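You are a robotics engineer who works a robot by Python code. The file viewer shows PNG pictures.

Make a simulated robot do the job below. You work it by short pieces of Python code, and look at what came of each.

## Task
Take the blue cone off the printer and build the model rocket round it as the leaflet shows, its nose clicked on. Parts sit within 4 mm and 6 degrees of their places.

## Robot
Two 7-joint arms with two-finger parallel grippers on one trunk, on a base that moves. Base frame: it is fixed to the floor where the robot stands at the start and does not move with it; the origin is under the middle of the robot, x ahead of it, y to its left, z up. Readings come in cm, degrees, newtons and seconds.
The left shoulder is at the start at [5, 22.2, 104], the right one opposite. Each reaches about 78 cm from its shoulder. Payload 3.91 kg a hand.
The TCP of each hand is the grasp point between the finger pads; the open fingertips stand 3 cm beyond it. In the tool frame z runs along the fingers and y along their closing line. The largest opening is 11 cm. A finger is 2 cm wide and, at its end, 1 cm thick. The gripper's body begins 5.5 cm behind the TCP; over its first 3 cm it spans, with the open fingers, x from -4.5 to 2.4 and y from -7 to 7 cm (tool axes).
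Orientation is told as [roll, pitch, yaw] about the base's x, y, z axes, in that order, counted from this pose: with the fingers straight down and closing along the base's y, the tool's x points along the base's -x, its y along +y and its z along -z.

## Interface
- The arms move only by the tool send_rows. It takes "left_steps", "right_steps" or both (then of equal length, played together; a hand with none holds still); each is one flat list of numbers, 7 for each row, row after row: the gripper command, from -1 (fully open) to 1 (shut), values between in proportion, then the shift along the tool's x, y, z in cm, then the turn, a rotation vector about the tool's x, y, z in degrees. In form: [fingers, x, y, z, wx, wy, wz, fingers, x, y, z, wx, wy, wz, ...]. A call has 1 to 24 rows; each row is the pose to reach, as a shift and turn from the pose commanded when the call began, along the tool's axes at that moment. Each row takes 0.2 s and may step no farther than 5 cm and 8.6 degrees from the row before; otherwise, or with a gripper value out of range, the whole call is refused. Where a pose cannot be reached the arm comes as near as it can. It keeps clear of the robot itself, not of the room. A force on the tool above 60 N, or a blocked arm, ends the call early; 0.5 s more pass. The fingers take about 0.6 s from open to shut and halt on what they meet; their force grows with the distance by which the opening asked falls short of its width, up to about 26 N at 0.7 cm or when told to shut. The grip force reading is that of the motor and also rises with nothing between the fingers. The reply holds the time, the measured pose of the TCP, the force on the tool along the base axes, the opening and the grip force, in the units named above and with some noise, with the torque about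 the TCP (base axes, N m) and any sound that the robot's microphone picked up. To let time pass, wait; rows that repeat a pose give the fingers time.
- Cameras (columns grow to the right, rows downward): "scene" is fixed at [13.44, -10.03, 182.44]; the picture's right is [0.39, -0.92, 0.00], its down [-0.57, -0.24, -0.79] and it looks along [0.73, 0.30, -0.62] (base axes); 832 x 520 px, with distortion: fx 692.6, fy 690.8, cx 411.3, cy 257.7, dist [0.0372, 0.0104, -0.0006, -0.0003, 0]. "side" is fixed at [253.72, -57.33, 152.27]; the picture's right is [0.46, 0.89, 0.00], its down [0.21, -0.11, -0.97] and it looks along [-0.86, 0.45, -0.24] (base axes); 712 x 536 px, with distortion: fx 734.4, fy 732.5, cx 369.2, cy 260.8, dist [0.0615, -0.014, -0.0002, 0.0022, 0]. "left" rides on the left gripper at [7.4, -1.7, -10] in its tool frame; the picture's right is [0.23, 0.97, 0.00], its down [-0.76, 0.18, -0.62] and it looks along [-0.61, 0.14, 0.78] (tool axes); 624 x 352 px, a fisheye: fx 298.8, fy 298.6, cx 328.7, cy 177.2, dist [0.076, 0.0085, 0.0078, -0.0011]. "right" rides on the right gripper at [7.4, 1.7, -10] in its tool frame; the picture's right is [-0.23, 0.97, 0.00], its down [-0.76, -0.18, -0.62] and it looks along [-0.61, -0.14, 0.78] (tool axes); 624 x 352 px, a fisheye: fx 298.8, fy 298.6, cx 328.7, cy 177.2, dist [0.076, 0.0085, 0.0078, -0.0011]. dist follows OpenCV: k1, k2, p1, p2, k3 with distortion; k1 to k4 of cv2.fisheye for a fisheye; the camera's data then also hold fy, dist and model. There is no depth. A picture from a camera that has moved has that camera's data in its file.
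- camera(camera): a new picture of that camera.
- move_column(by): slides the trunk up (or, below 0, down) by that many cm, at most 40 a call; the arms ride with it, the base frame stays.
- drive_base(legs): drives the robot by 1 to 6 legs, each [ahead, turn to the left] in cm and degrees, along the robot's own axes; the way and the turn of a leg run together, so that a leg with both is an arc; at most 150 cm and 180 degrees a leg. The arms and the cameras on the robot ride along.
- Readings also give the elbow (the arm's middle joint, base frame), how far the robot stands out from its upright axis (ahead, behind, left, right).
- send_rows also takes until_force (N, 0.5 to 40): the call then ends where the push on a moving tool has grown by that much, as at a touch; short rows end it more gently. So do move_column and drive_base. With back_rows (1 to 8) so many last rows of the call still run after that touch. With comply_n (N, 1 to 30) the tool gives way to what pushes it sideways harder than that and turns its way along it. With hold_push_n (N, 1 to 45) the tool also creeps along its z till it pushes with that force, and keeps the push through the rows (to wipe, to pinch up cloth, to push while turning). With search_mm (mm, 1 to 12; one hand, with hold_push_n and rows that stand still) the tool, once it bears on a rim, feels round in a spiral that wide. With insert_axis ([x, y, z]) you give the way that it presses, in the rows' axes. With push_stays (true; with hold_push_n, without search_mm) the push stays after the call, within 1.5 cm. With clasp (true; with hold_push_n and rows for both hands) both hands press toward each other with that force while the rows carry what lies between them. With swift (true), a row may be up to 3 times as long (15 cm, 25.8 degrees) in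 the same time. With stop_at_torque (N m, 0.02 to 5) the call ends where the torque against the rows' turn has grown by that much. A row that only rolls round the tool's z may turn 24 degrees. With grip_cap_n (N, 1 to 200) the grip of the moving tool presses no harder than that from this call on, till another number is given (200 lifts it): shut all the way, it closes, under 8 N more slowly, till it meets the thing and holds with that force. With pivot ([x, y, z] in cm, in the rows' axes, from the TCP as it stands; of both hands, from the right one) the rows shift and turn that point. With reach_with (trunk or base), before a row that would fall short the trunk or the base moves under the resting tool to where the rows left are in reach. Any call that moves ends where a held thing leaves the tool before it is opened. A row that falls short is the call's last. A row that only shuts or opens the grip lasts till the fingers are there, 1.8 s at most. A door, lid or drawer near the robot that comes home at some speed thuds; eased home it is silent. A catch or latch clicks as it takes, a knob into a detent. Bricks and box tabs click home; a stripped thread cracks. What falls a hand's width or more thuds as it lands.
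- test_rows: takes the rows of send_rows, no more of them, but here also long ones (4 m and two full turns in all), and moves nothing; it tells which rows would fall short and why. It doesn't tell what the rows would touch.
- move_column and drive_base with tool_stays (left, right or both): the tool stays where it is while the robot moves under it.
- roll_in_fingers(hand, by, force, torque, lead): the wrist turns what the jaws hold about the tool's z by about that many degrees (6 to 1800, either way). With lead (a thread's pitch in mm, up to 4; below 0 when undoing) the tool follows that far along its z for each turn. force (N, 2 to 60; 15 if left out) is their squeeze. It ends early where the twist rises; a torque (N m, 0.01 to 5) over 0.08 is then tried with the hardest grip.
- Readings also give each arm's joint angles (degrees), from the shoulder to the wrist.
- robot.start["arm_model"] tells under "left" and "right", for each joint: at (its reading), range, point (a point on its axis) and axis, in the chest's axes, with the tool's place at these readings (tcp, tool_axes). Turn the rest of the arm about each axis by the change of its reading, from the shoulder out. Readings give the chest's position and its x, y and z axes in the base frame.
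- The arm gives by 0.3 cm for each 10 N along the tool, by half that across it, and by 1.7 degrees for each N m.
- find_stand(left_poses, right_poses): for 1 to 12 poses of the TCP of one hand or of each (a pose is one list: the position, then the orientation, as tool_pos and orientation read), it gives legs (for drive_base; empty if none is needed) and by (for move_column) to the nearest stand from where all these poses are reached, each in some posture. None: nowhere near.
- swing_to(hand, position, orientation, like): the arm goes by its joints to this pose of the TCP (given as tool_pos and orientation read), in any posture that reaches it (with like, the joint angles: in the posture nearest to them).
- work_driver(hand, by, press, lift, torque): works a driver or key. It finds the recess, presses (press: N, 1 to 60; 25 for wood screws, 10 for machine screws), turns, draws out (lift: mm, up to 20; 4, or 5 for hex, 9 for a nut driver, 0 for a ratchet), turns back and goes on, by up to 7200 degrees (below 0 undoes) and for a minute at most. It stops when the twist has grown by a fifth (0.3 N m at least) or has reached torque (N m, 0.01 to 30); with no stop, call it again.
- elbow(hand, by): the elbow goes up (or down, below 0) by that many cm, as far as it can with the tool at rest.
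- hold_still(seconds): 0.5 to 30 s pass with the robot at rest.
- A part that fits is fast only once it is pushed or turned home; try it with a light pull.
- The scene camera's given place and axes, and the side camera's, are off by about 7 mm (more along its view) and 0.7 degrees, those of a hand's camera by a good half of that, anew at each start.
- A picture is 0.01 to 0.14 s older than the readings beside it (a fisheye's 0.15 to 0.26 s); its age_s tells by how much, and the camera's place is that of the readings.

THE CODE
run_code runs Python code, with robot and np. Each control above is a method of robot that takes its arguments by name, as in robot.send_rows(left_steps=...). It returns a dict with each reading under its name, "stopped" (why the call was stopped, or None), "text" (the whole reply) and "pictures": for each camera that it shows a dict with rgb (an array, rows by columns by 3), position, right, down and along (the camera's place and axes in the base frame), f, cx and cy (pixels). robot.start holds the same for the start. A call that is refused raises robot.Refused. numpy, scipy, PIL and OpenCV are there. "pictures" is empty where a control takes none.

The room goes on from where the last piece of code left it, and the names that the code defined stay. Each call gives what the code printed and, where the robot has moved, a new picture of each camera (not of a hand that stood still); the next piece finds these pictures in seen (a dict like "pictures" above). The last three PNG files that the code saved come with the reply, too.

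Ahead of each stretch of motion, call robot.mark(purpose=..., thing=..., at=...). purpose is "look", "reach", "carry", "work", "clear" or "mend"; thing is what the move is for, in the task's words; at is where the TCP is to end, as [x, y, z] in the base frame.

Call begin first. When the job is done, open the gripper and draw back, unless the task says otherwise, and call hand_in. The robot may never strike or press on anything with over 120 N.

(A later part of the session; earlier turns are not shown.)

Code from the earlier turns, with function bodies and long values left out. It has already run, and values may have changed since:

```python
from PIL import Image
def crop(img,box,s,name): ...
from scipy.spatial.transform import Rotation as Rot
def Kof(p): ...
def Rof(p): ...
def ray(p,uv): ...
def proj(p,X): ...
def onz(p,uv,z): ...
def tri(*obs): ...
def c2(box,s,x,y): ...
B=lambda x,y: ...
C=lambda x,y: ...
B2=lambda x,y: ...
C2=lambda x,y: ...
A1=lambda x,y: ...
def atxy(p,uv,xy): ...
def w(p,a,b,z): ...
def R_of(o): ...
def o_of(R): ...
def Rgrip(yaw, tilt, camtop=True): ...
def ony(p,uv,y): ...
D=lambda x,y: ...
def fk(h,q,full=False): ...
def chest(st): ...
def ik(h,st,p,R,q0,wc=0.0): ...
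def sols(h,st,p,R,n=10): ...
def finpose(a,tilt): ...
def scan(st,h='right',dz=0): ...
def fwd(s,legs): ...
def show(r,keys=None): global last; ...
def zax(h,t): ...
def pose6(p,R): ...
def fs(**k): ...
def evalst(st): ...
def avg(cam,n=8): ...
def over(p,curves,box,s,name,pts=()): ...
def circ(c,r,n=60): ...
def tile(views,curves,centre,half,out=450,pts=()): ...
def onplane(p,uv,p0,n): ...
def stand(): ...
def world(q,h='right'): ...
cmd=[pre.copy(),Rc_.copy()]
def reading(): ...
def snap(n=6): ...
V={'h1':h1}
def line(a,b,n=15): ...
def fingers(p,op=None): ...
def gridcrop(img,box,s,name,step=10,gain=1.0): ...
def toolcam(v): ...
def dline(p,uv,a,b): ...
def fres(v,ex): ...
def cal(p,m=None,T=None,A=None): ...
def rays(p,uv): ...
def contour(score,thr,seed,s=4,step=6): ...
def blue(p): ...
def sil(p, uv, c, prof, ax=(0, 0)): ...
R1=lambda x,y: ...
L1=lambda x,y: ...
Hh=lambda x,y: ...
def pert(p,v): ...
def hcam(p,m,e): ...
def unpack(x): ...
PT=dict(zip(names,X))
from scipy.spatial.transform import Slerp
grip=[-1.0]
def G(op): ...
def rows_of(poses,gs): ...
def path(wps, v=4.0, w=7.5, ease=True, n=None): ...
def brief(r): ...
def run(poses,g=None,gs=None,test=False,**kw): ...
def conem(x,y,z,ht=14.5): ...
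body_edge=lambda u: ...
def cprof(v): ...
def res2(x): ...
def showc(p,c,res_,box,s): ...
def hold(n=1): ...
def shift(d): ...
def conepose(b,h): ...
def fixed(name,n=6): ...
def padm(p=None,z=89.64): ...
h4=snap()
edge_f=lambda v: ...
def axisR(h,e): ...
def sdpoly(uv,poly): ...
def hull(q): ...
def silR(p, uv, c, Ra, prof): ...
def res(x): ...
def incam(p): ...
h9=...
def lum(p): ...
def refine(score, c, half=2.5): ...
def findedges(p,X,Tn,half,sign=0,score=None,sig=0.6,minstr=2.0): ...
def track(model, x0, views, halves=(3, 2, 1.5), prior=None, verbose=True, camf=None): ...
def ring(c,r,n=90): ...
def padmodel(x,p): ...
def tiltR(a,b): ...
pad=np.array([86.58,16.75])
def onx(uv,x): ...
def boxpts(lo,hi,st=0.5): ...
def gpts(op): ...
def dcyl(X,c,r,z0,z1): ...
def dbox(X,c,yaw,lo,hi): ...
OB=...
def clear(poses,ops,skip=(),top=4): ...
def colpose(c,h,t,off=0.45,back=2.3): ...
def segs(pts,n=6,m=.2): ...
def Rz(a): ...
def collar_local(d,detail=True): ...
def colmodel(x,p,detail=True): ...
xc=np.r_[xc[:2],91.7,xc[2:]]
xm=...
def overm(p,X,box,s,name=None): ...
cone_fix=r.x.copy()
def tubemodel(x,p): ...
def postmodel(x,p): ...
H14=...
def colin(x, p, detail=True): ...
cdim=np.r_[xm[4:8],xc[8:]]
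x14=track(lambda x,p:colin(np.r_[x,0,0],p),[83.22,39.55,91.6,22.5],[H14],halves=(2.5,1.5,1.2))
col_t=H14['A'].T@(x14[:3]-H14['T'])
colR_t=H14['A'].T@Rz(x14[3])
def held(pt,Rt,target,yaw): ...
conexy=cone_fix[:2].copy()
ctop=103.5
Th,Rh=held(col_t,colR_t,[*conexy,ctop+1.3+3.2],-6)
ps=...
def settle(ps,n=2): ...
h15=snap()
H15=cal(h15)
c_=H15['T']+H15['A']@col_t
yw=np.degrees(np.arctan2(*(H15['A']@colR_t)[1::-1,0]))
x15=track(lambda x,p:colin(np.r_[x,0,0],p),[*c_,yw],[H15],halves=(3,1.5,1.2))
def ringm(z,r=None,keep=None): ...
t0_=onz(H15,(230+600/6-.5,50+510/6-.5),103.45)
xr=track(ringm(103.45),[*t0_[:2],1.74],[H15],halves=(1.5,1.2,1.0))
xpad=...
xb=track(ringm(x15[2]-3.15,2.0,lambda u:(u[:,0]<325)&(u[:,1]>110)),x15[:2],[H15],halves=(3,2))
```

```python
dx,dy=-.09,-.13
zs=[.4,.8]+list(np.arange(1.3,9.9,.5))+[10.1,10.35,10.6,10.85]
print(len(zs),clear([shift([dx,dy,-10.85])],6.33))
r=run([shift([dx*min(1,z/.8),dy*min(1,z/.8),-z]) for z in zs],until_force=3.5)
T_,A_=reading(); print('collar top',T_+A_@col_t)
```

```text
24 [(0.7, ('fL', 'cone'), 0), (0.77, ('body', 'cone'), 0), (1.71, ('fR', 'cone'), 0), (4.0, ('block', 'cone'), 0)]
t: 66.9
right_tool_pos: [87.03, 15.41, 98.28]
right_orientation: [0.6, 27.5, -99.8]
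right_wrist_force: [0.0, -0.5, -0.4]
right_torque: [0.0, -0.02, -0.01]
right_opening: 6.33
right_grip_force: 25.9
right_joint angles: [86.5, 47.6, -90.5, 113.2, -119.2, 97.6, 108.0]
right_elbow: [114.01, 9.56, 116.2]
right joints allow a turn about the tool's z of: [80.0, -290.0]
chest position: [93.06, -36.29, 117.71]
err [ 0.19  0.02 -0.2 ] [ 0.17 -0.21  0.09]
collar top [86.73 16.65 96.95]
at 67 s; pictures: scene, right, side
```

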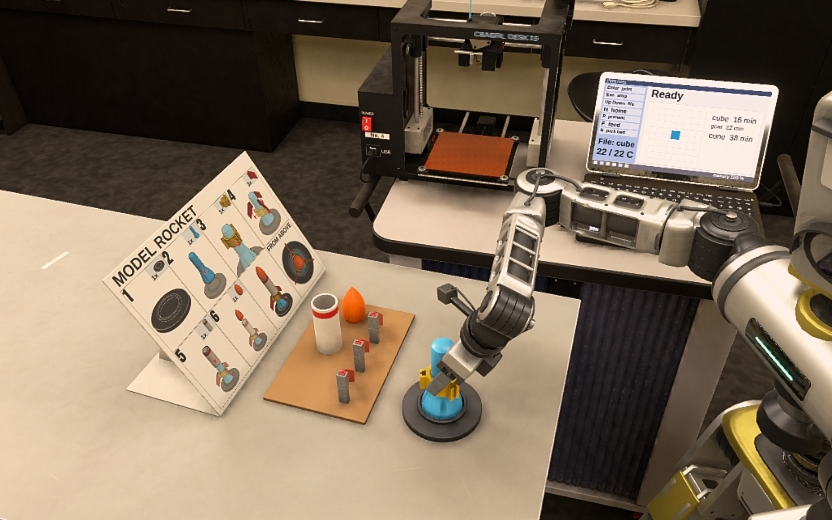

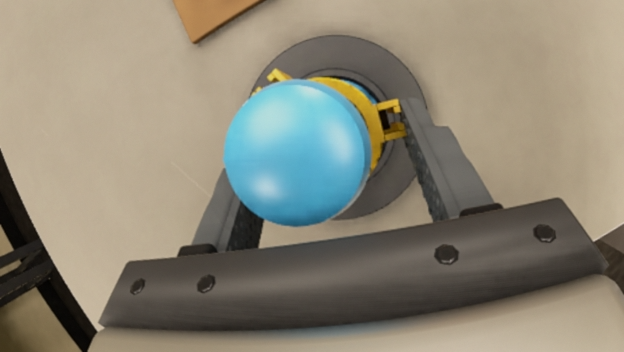

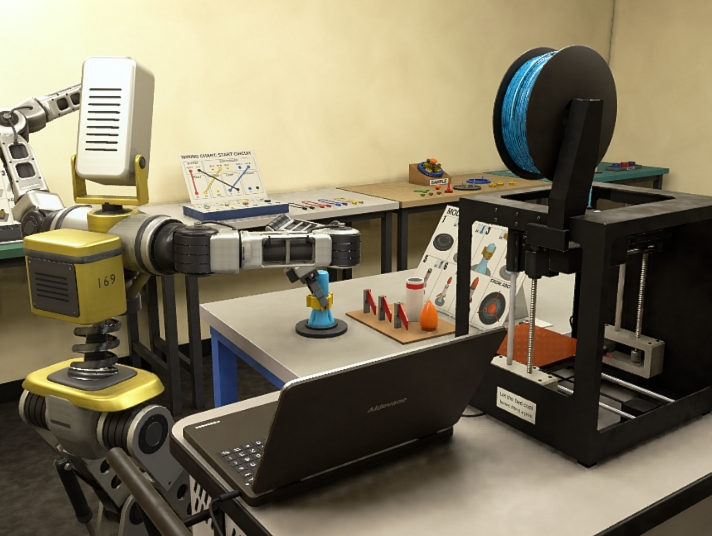

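```python
r=run([shift([0,0,-z]) for z in (.12,.24,.36,.48,.6,.72)],until_force=3)
T_,A_=reading(); print('collar top',T_+A_@col_t)
s16=fixed('scene'); d16=fixed('side')
Image.fromarray(tile([s16,d16],[],(*pad,96),10,out=750)).save('b.png')
```

```text
t: 68.1
right_tool_pos: [87.02, 15.4, 98.26]
right_orientation: [0.6, 27.5, -99.8]
right_wrist_force: [0.1, 0.7, 0.1]
right_torque: [0.03, 0.01, -0.03]
right_opening: 6.33
right_grip_force: 26.2
right_joint angles: [86.4, 47.6, -90.5, 113.2, -119.3, 97.6, 108.0]
right_elbow: [113.98, 9.75, 116.06]
right joints allow a turn about the tool's z of: [80.0, -290.0]
chest position: [93.06, -36.29, 117.7]
stopped in row 3 (right hand): the force on the tool changed by as much as was asked; the commanded pose now lies on the row's line, as far along as the tool got
collar top [86.72 16.64 96.93]
at 68 s; pictures: scene, side, b.png
```

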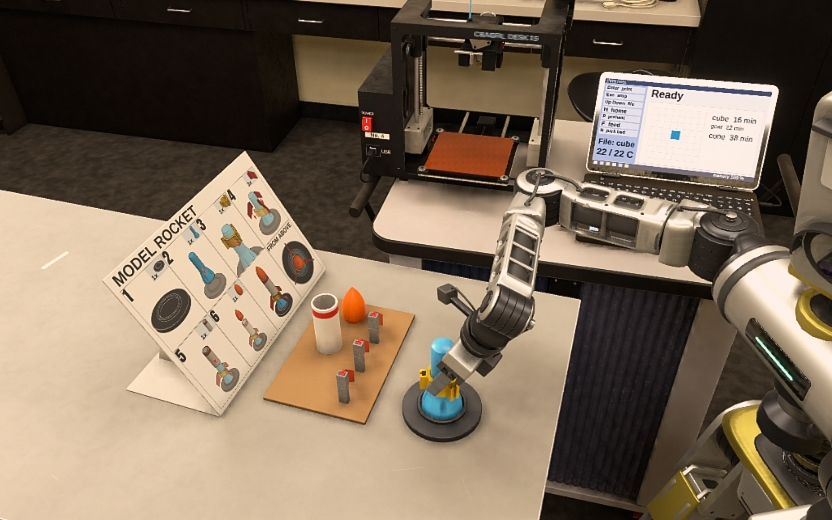

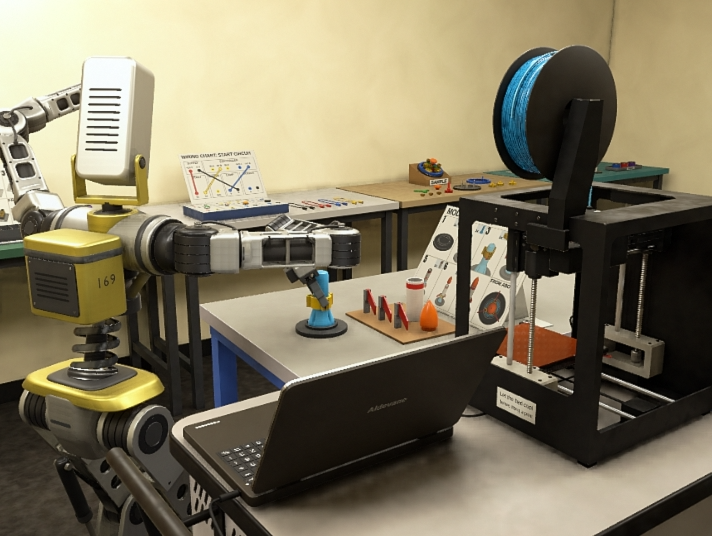

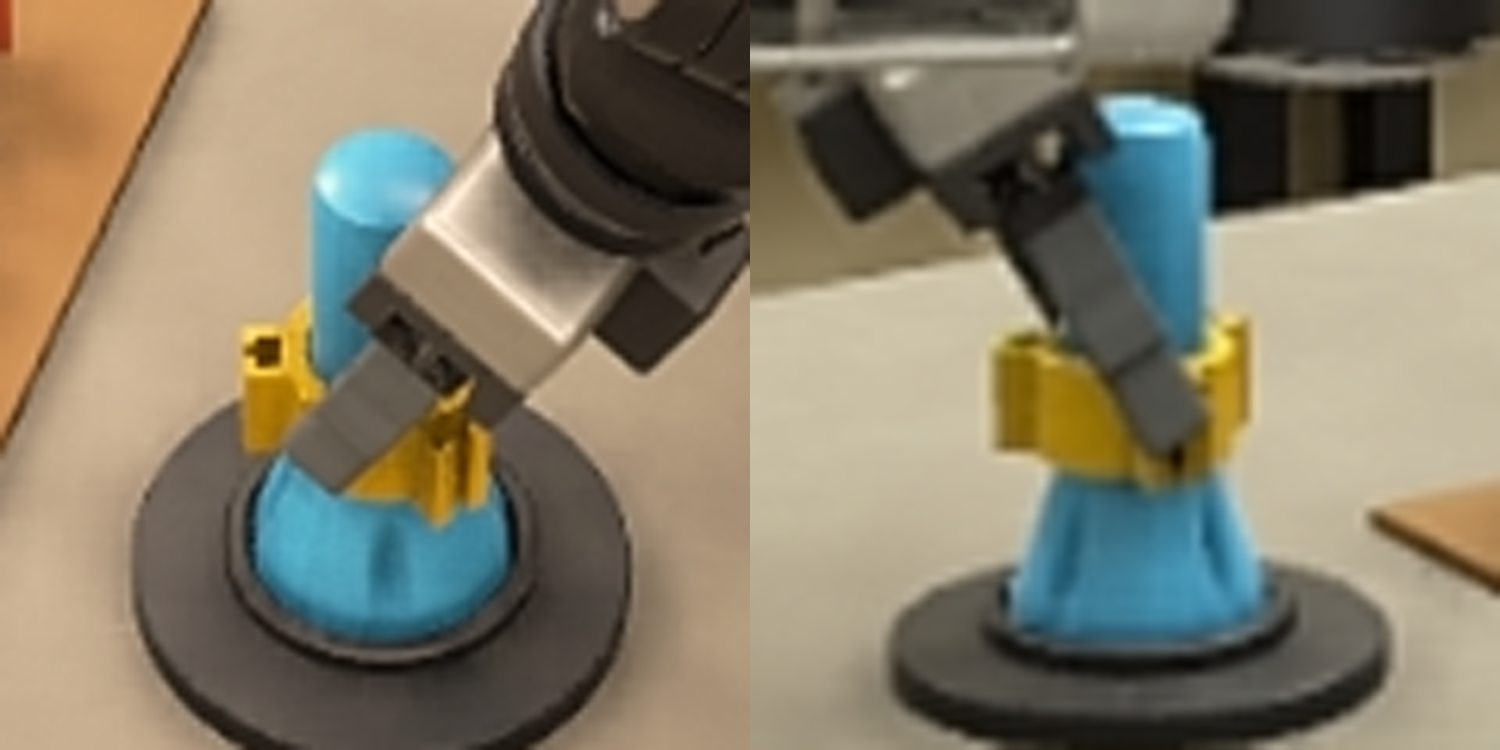

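```python
coltop=96.92; conexy=np.array([86.6,16.7])
OB['collar']=lambda X:dcyl(X,conexy,2.7,93.8,coltop)
slots=[-6,114,234]
for a in slots: OB['lug%d'%a]=lambda X,a=a:dbox(X,conexy,a,(2.5,-.85,93.8),(3.7,.85,coltop))
fy=4.7; tf=22
def finpick(post,yaw=fy,s=2.45,dz=-3.75):
    R=Rgrip(yaw+180,tf); tip=np.r_[post[:2],95.35]+Rz(yaw)@[s,0,dz]; return tip-3*R[:,2],R
for k in ('p1','p2','p3'): print(k,clear([finpick(PT[k])],2.4,skip=('fin'+k[1],)),clear([finpick(PT[k])],.4,skip=('fin'+k[1],)))
Tf,Rf=finpick(PT['p3']); pref=Tf+[0.6,0,5.5]
z_=cmd[1][:,2]
ps=path([(cmd[0]-4*z_+[0,0,1],cmd[1]),([90.5,13,108.5],Rgrip(108,26)),([98,24,107],Rgrip(155,23)),(pref,Rf)],v=3.5,w=8)
ops=np.where(np.arange(len(ps))<len(ps)-7,8.0,2.6); print(len(ps),clear(ps,ops)); t=run(ps,test=True)
if 'every row' in t['text'] and clear(ps,ops)[0][0]>0.6:
    robot.mark(purpose='clear',thing='yellow collar',at=[float(v) for v in ps[2][0]])
    r=run(hold(1),gs=[G(8.0)])
    robot.mark(purpose='reach',thing='red fin',at=[float(v) for v in Tf])
    r=run(settle(ps),gs=[G(o) for o in list(ops)+[2.6,2.6]])
    h17=snap(); V['h17']=h17; H17=cal(h17); s17=fixed('scene'); d17=fixed('side')
    gridcrop(h17['rgb'],(220,0,440,200),6,'a.png',step=20)
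    Image.fromarray(tile([s17,d17],[],(*pad,95),10,out=750)).save('b.png')
```

```text
p1 [(0.91, ('fL', 'p1'), 0), (0.91, ('fR', 'p1'), 0), (1.25, ('body', 'tube'), 0), (1.64, ('fL', 'p2'), 0)] [(0.82, ('fL', 'p1'), 0), (0.82, ('fR', 'p1'), 0), (1.25, ('body', 'tube'), 0), (1.59, ('fL', 'p2'), 0)]
p2 [(0.04, ('body', 'tube'), 0), (0.91, ('fL', 'p2'), 0), (0.91, ('fR', 'p2'), 0), (1.64, ('fL', 'p3'), 0)] [(0.04, ('body', 'tube'), 0), (0.82, ('fL', 'p2'), 0), (0.82, ('fR', 'p2'), 0), (1.59, ('fL', 'p3'), 0)]
p3 [(0.91, ('fL', 'p3'), 0), (0.91, ('fR', 'p3'), 0), (1.06, ('fR', 'nose'), 0), (2.44, ('body', 'nose'), 0)] [(0.82, ('fL', 'p3'), 0), (0.82, ('fR', 'p3'), 0), (2.04, ('fR', 'nose'), 0), (2.44, ('body', 'nose'), 0)]
16 [(0.79, ('fL', 'collar'), 0), (0.86, ('fR', 'lug-6'), 0), (1.44, ('fL', 'cone'), 0), (1.5, ('fL', 'lug234'), 0)]
16 every row is in reach
t: 68.6
right_tool_pos: [87.02, 15.4, 98.26]
right_orientation: [0.6, 27.5, -99.8]
right_wrist_force: [0.2, -0.4, 0.3]
right_mean force: [0.03, 0.03, 0.18]
right_torque: [0.01, 0.0, -0.01]
right_opening: 8.0
right_grip_force: 0.0
right_joint angles: [86.4, 47.6, -90.5, 113.2, -119.3, 97.6, 108.0]
right_elbow: [113.98, 9.75, 116.06]
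right joints allow a turn about the tool's z of: [80.0, -290.0]
chest position: [93.06, -36.29, 117.71]
err [0. 0. 0.] [0. 0. 0.]
t: 72.3
right_tool_pos: [100.34, 34.01, 99.97]
right_orientation: [-0.1, 22.3, 4.9]
right_wrist_force: [-0.1, 0.3, -0.3]
right_mean force: [-0.27, 0.2, 0.36]
right_torque: [0.02, -0.02, 0.0]
right_opening: 2.63
right_grip_force: 0.0
right_joint angles: [84.5, 57.6, -79.4, 51.4, -75.4, 84.3, -68.1]
right_elbow: [118.99, 8.23, 116.21]
right joints allow a turn about the tool's z of: [240.0, -100.0]
chest position: [93.06, -36.29, 117.71]
err [-0.28 -0.02  0.09] [-0.12  0.29  0.24]
at 72 s; pictures: scene, right, side, a.png, b.png
```

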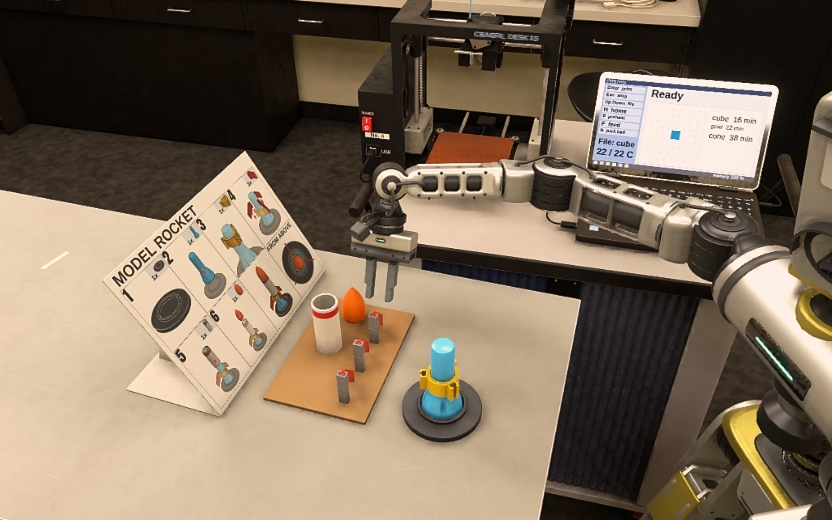

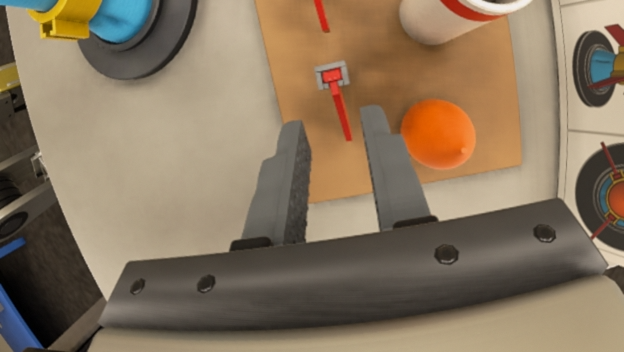

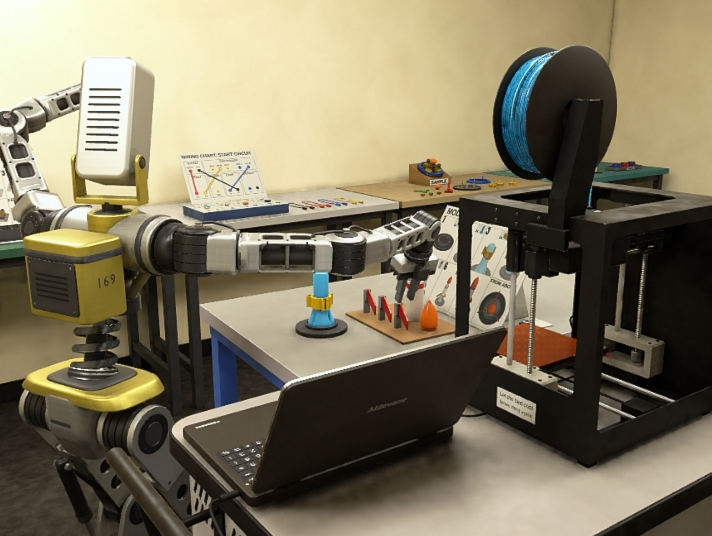

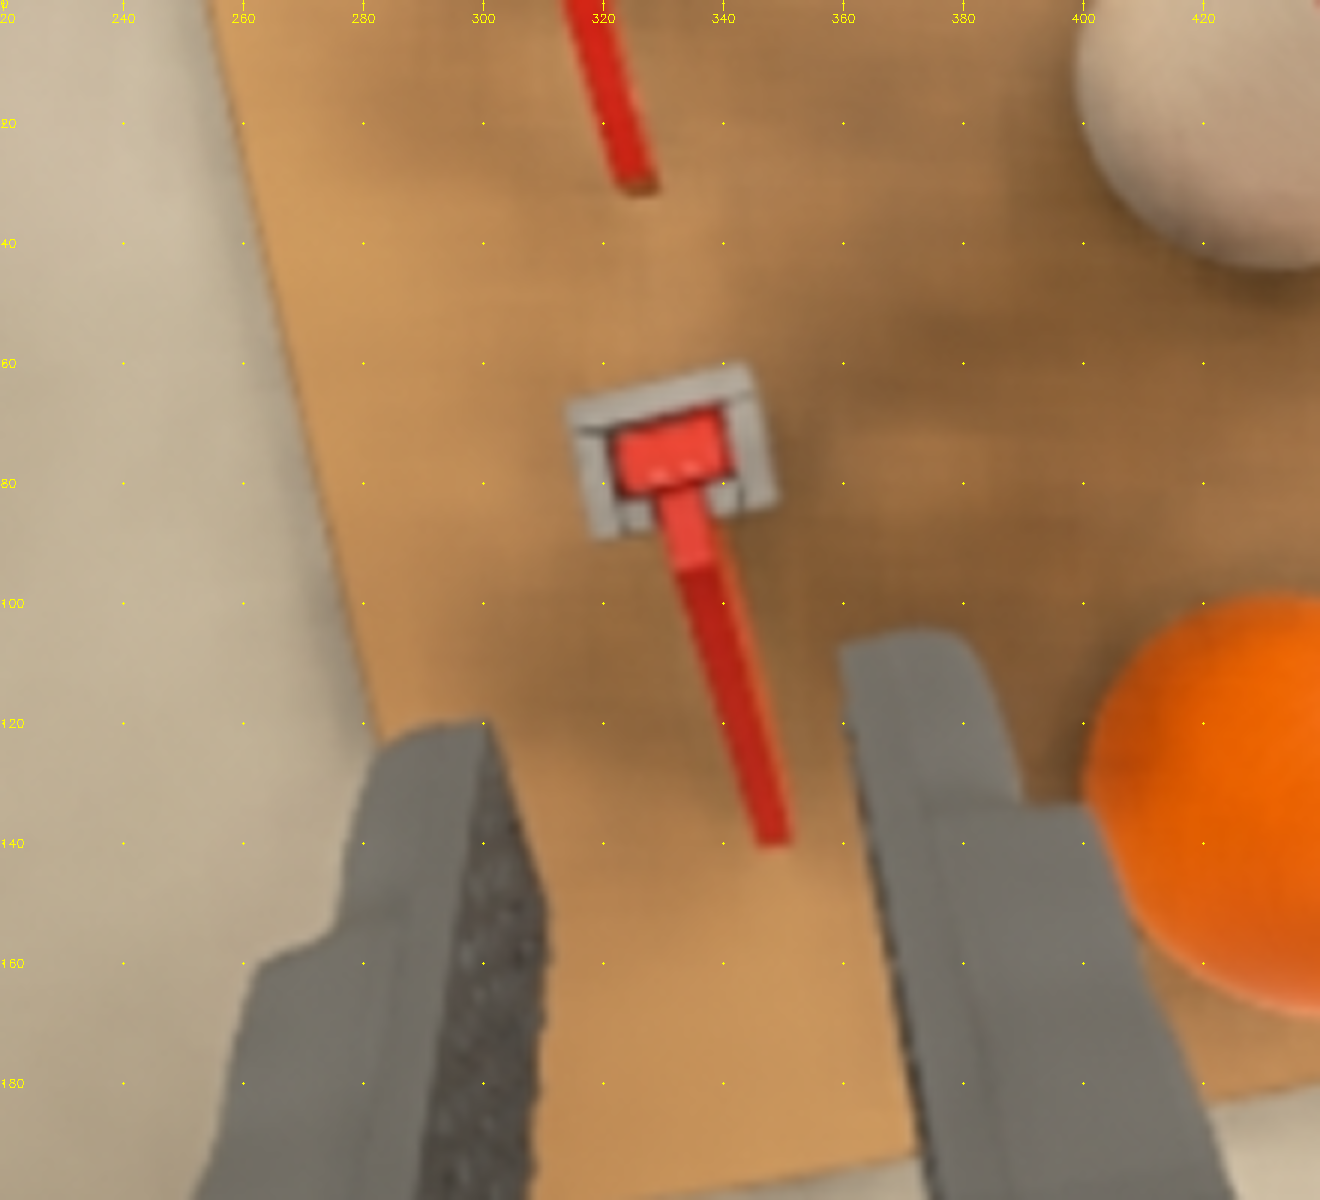

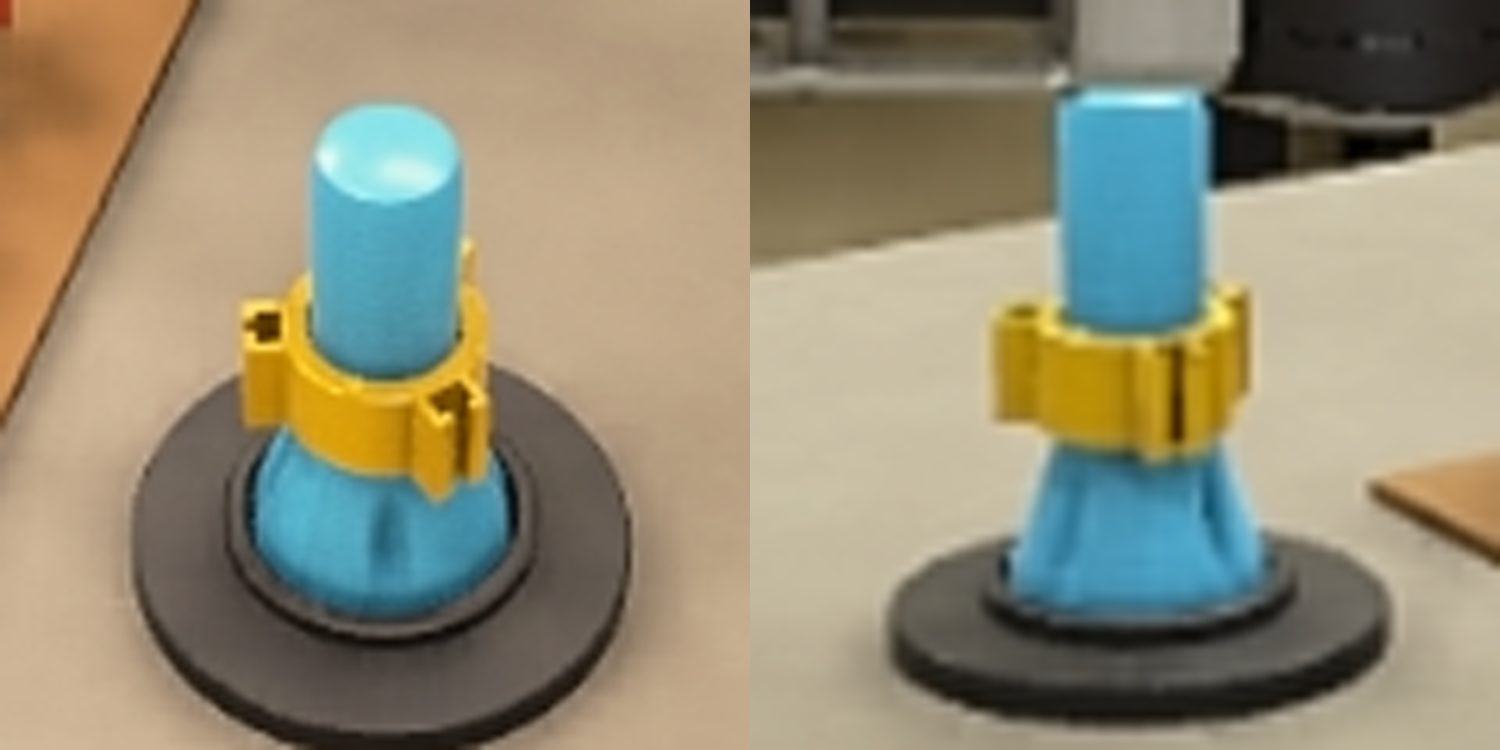

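```python
# mend my book-keeping of the commanded pose after the force stop
my_p,my_R=np.array([87.02,15.4,98.26]),R_of([0.6,27.5,-99.8]); tr_p,tr_R=np.r_[Th[:2]+[dx,dy],98.3],Rh
dR=tr_R@my_R.T; cmd[0]=tr_p+dR@(cmd[0]-my_p); cmd[1]=dR@cmd[1]
print('err now',reading()[0]-cmd[0],np.degrees(Rot.from_matrix(reading()[1]@cmd[1].T).as_rotvec()))
def run(poses,g=None,gs=None,test=False,**kw):
    if gs is None: gs=[grip[0] if g is None else g]*len(poses)
    if test:
        t=robot.test_rows(right_steps=rows_of(poses,gs)); print(len(poses),t['text']); return t
    for i in range(0,len(poses),24):
        ps=poses[i:i+24]; r=robot.send_rows(right_steps=rows_of(ps,gs[i:i+24]),**kw); brief(r); grip[0]=float(gs[i:i+24][-1])
        if "lies on the row's line" in r['text']:
            W=[(cmd[0],cmd[1])]+ps; T_=reading()[0]; best=None
            for a,b in zip(W,W[1:]):
                d=b[0]-a[0]; u=np.clip((T_-a[0])@d/max(d@d,1e-9),0,1); q=a[0]+u*d
                if best is None or np.linalg.norm(q-T_)<best[0]: best=(np.linalg.norm(q-T_),q,a[1])
            cmd[0],cmd[1]=best[1].copy(),best[2].copy(); return r
        if r['stopped'] or 'hold_push_n' in kw or 'comply_n' in kw:
            cmd[0],cmd[1]=reading(); return r
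        cmd[0],cmd[1]=ps[-1][0].copy(),ps[-1][1].copy()
    print('err',reading()[0]-cmd[0],np.degrees(Rot.from_matrix(reading()[1]@cmd[1].T).as_rotvec()))
    return r
def postmodel(x,p):
    a,b=x[4],x[5]; X,T_=segs([((-a,-b,0),(a,-b,0)),((-a,b,0),(a,b,0)),((-a,-b,0),(-a,b,0)),((a,-b,0),(a,-.35,0)),((a,.35,0),(a,b,0))],6,.15)
    return X@Rz(x[3]).T+x[:3],T_@Rz(x[3]).T,np.ones(len(X),bool)
t0_=onz(H17,(331.3,75),95.35)
xp3=track(lambda x,p:postmodel(np.r_[x[:2],95.35,x[2:]],p),[*t0_[:2],4.7,.63,.83],[H17],halves=(1.5,1.2))
def fin_local(d,slope=True):
    a,b,t,s1,s2,h2=d
    S_=[((-b,-a,0),(-b,a,0)),((-b,-a,0),(b,-a,0)),((-b,a,0),(b,a,0)),((b,-a,0),(b,-t-.03,0)),((b,t+.03,0),(b,a,0)),((.65,-t,0),(s1,-t,0)),((.65,t,0),(s1,t,0)),((s1,-t,0),(s1,t,0))]
    X,T_=segs(S_,5,.25)
    if slope:
        X2,T2=segs([((s1,-t,0),(s2,-t,-h2)),((s1,t,0),(s2,t,-h2))],14,.06); X3,T3=segs([((s2,-t,-h2),(s2,t,-h2))],3,.3); X=np.r_[X,X2,X3];T_=np.r_[T_,T2,T3]
    return X,T_
def finmodel(x,p,slope=True):
    X,T_=fin_local(x[4:10],slope); return X@Rz(x[3]).T+x[:3],T_@Rz(x[3]).T,np.ones(len(X),bool)
xf3=track(lambda x,p:finmodel(np.r_[x[:2],95.4,x[2:],3.6],p),[*t0_[:2],4.7,.48,.3,.2,1.0,4.3],[H17],halves=(1.5,1.2,1))
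over(H17,[postmodel(np.r_[xp3[:2],95.35,xp3[2:]],H17)[0],finmodel(np.r_[xf3[:2],95.4,xf3[2:],3.6],H17)[0]],np.array([300,50,370,150]),12,'a.png')
print('fin in holder',Rz(xp3[2]).T[:2,:2]@(xf3[:2]-xp3[:2]))
gridcrop(h9['rgb'],(520,80,624,220),7,'b.png')
```

```text
err now [-0.13  0.    0.15] [0.05 0.08 0.33]
[96.52 33.96  4.22  0.63  0.84] med 0.09 n [30]
[96.53 33.94  5.59  0.55  0.35  0.19  1.03  4.26] med 0.11 n [71]
fin in holder [ 0.01 -0.02]
at 72 s; pictures: a.png, b.png
```

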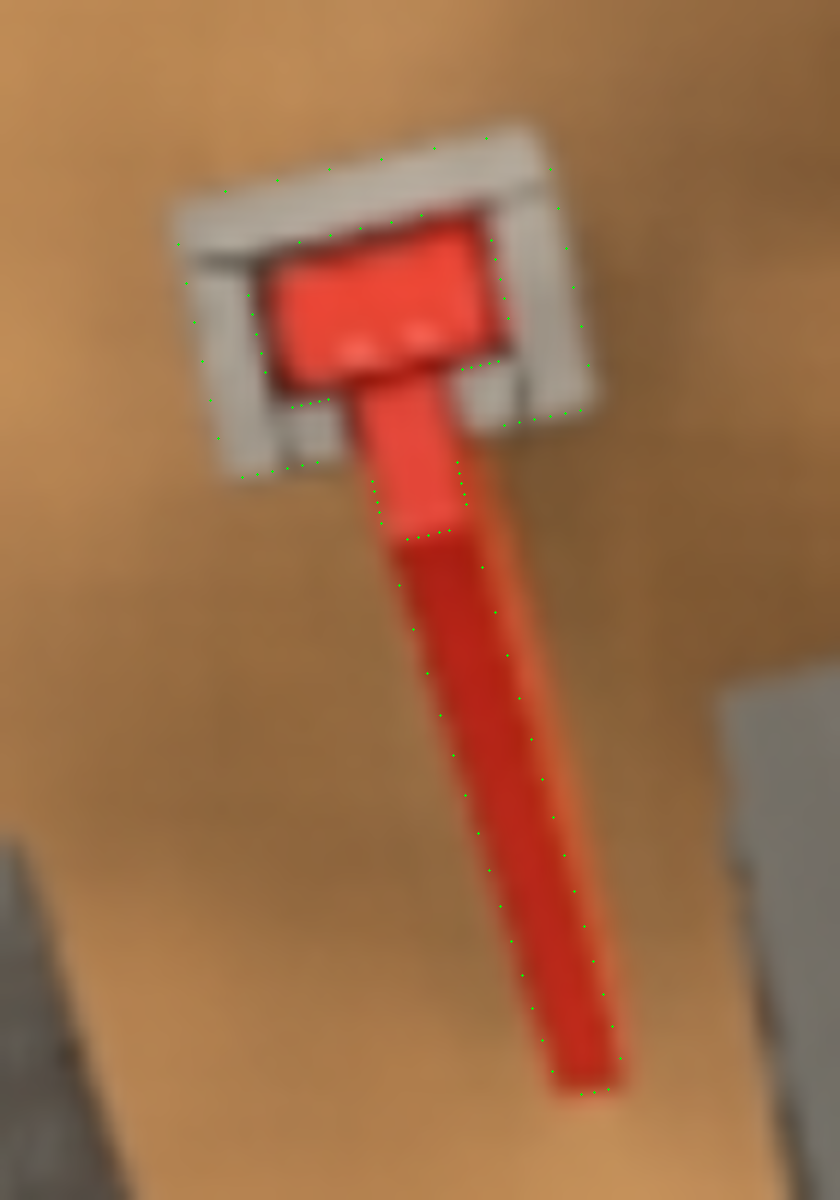

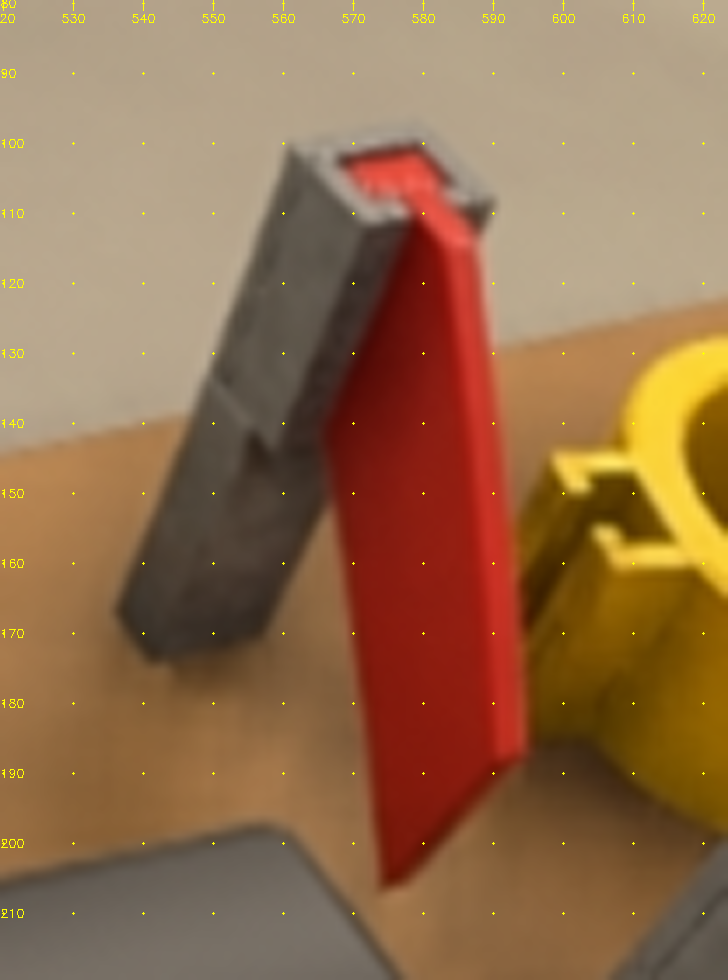

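```python
def tocmd(p,R):
    # pose wanted in the readings' terms -> pose to command
    T_,A_=reading(); return np.array(p)-(T_-cmd[0]),cmd[1]@A_.T@R
tipxy=xf3[:2]+(Rz(xf3[2])@[2.45,0,0])[:2]
Rf=Rgrip(185.0,tf); Tf=np.r_[tipxy,91.7]-3*Rf[:,2]
tgt=tocmd(Tf,Rf); print(tgt[0],o_of(tgt[1]))
r=run(settle(path([tgt],v=1.8)))
h18=snap(); V['h18']=h18; H18=cal(h18)
def fitholder(H,c0,yaw=4.7,z=95.35):
    def m(x,p):
        X,T_,k=postmodel(np.r_[x[:2],z,x[2],.63,.835],p); X2,T2=segs([((-.35,-.55,0),(-.35,.55,0)),((-.35,-.55,0),(.35,-.55,0)),((-.35,.55,0),(.35,.55,0))],5,.2)
        return X,T_,k
    return track(m,[*c0[:2],yaw],[H],halves=(2.5,1.5,1.2))
xh=fitholder(H18,xp3)
xf=track(lambda x,p:finmodel(np.r_[x[:2],95.4,x[2],xf3[3:],3.6],p),[*xh[:2],5.3],[H18],halves=(2,1.2,1))
for s_,z_ in ((0,95.4),(2.45,93.7),(4.2,91.8)): print(H18['A'].T@(np.r_[xf[:2],z_]+Rz(xf[2])@[s_,0,0]-H18['T']))
over(H18,[postmodel(np.r_[xh[:2],95.35,xh[2],.63,.835],H18)[0],finmodel(np.r_[xf[:2],95.4,xf[2],xf3[3:],3.6],H18)[0]]+fingers(H18),np.array([270,60,400,200]),8,'a.png')
```

```text
[100.22  34.28  94.33] [-0.06 21.92  4.65]
t: 73.8
right_tool_pos: [100.28, 34.35, 94.36]
right_orientation: [0.3, 21.8, 4.8]
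right_wrist_force: [0.0, -0.1, -0.2]
right_mean force: [0.13, 0.02, -0.06]
right_torque: [-0.01, 0.0, -0.03]
right_opening: 2.63
right_grip_force: 0.1
right_joint angles: [78.2, 55.7, -79.6, 48.7, -74.8, 78.4, -71.3]
right_elbow: [118.18, 8.36, 114.24]
right joints allow a turn about the tool's z of: [240.0, -100.0]
chest position: [93.06, -36.29, 117.71]
err [0.06 0.07 0.03] [ 0.34 -0.09  0.02]
[96.42 33.92  4.43] med 0.36 n [17]
[96.44 33.92  4.75] med 0.28 n [55]
[ 3.97 -0.1   0.47]
[ 1.07 -0.11  1.14]
[-1.26 -0.12  2.25]
at 74 s; pictures: scene, right, side, a.png
```

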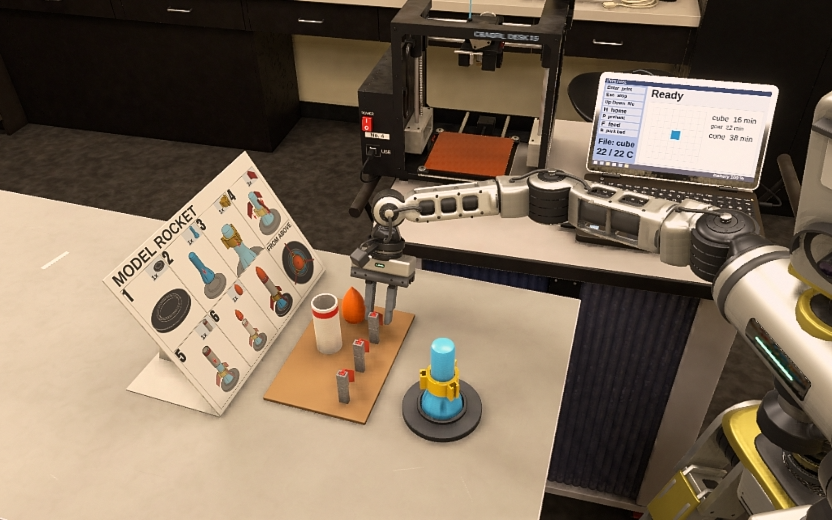

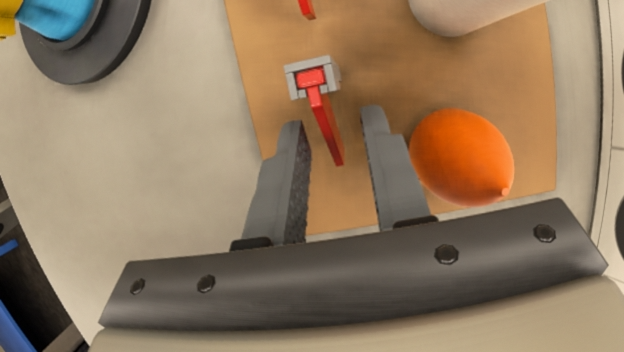

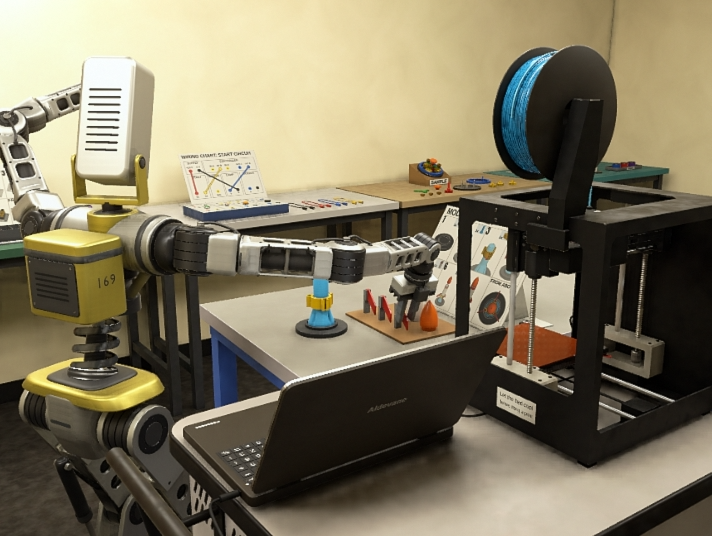

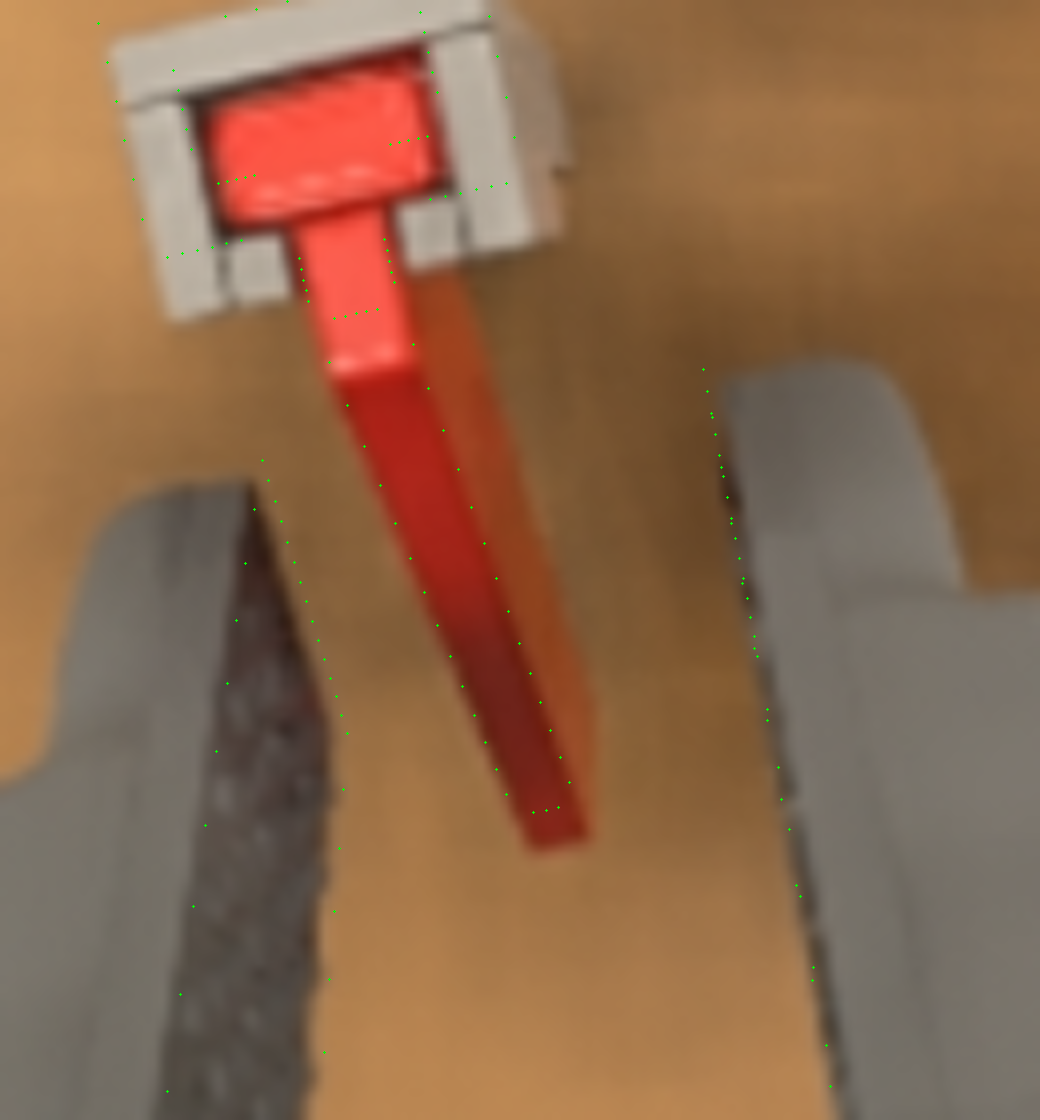

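```python
def camc(h): return cal(h,None,*h['cmd'])
h17['cmd']=(tr_p+dR@(h17['cmd'][0]-my_p),dR@h17['cmd'][1])
for h,uv in ((h17,(331.3,75)),(h18,(309.6,76.2))):
    H=camc(h); c0=onz(H,uv,95.35); xh=fitholder(H,c0)
    xf=track(lambda x,p:finmodel(np.r_[x[:2],95.4,x[2],xf3[3:],3.6],p),[*xh[:2],5.],[H],halves=(1.5,1.2,1))
H18=H
def m2(x,p):
    a=postmodel(np.r_[x[:4],x[4:6]],p); return a
x2=track(m2,[*xh[:2],95.35,4.5,.63,.835],[camc(h17),camc(h18)],halves=(1.5,1.2))
for s_,z_ in ((0,95.4),(2.45,93.7),(4.2,91.8)): print(H18['A'].T@(np.r_[xf[:2],z_]+Rz(xf[2])@[s_,0,0]-H18['T']))
over(H18,[postmodel(np.r_[xh[:2],95.35,xh[2],.63,.835],H18)[0],finmodel(np.r_[xf[:2],95.4,xf[2],xf3[3:],3.6],H18)[0]],np.array([270,45,370,175]),9,'a.png')
Image.fromarray(np.hstack([gridcrop(h18['rgb'],(250,95,420,260),5,None,gain=1.5),gridcrop(h4['rgb'],(270,95,400,260),5,None,gain=1.3)])).save('b.png')
```

```text
[96.67 33.99  3.82] med 0.13 n [30]
[96.67 33.97  5.19] med 0.1 n [71]
[96.64 33.88  4.51] med 0.33 n [30]
[96.65 33.89  5.1 ] med 0.2 n [71]
[96.61 33.75 94.42  4.26  0.68  0.89] med 0.16 n [18, 30]
[ 3.74 -0.09  0.35]
[ 0.83 -0.07  1.01]
[-1.5  -0.05  2.12]
at 74 s; pictures: a.png, b.png
```

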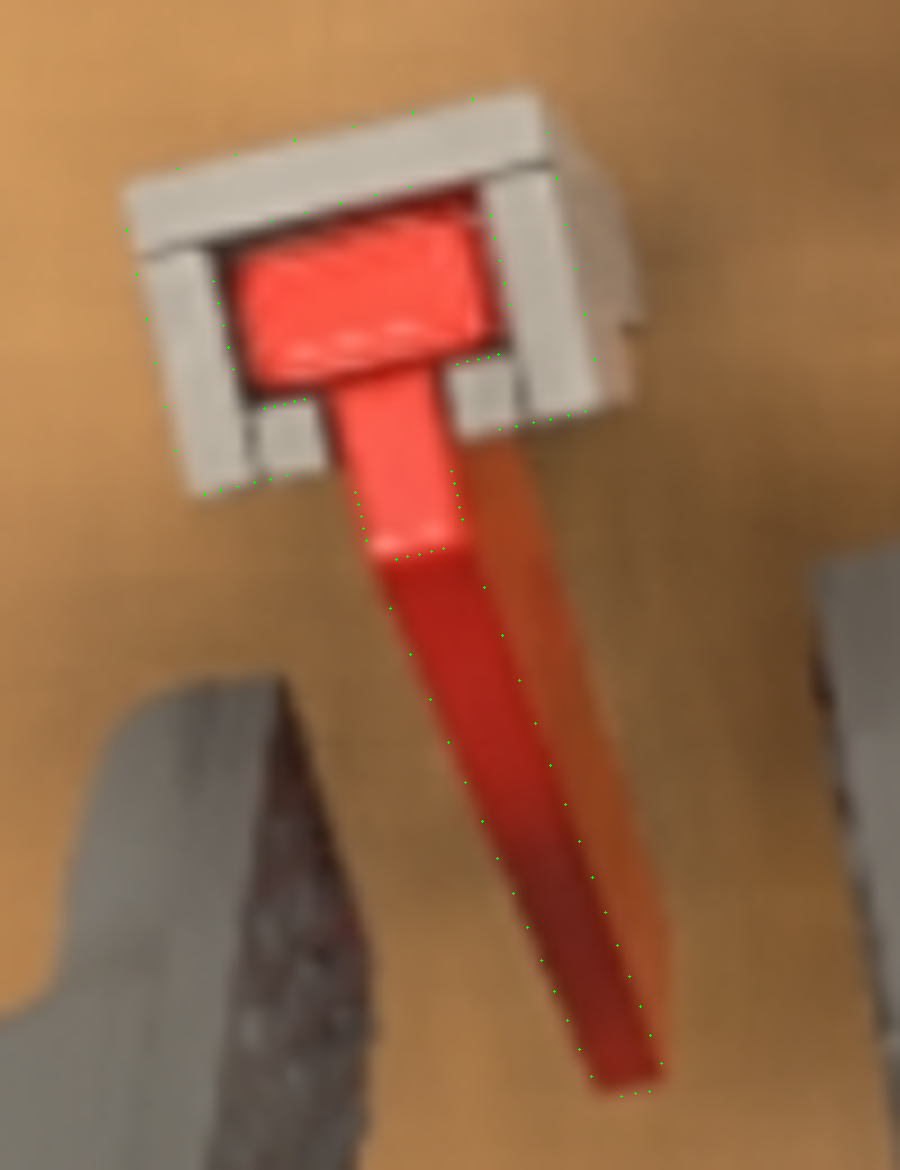

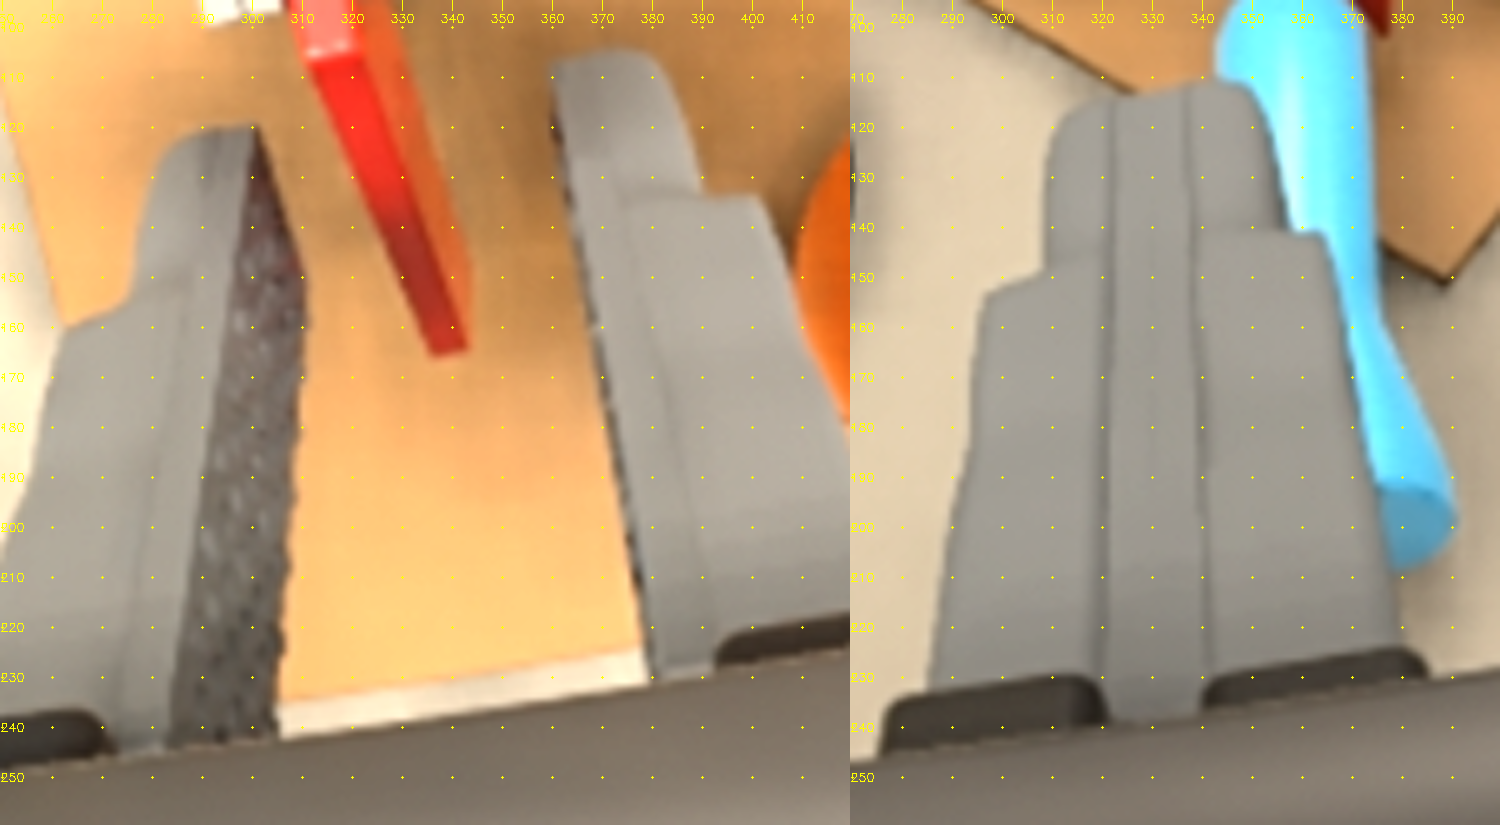

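```python
p1_=(cmd[0]-0.065*cmd[1][:,1],cmd[1].copy())
r=run([p1_,p1_,p1_],gs=[G(2.6),1.0,1.0])
h19=snap(); V['h19']=h19; H19=camc(h19)
xh19=fitholder(H19,onz(H19,(311,76),95.35))
over(H19,[postmodel(np.r_[xh19[:2],95.35,xh19[2],.63,.835],H19)[0]],np.array([270,45,370,175]),9,'a.png')
```

```text
t: 74.9
right_tool_pos: [100.3, 34.3, 94.37]
right_orientation: [0.1, 21.8, 4.9]
right_wrist_force: [0.5, -0.6, 0.4]
right_mean force: [-0.1, -0.24, -0.15]
right_torque: [0.02, 0.0, -0.02]
right_opening: 0.28
right_grip_force: 26.4
right_joint angles: [78.1, 55.9, -79.6, 49.0, -74.8, 78.3, -71.2]
right_elbow: [118.58, 8.07, 114.17]
right joints allow a turn about the tool's z of: [240.0, -100.0]
chest position: [93.06, -36.29, 117.71]
err [0.07 0.09 0.04] [ 0.16 -0.11  0.19]
[96.56 33.87  4.23] med 0.26 n [30]
at 75 s; pictures: scene, right, side, a.png
```

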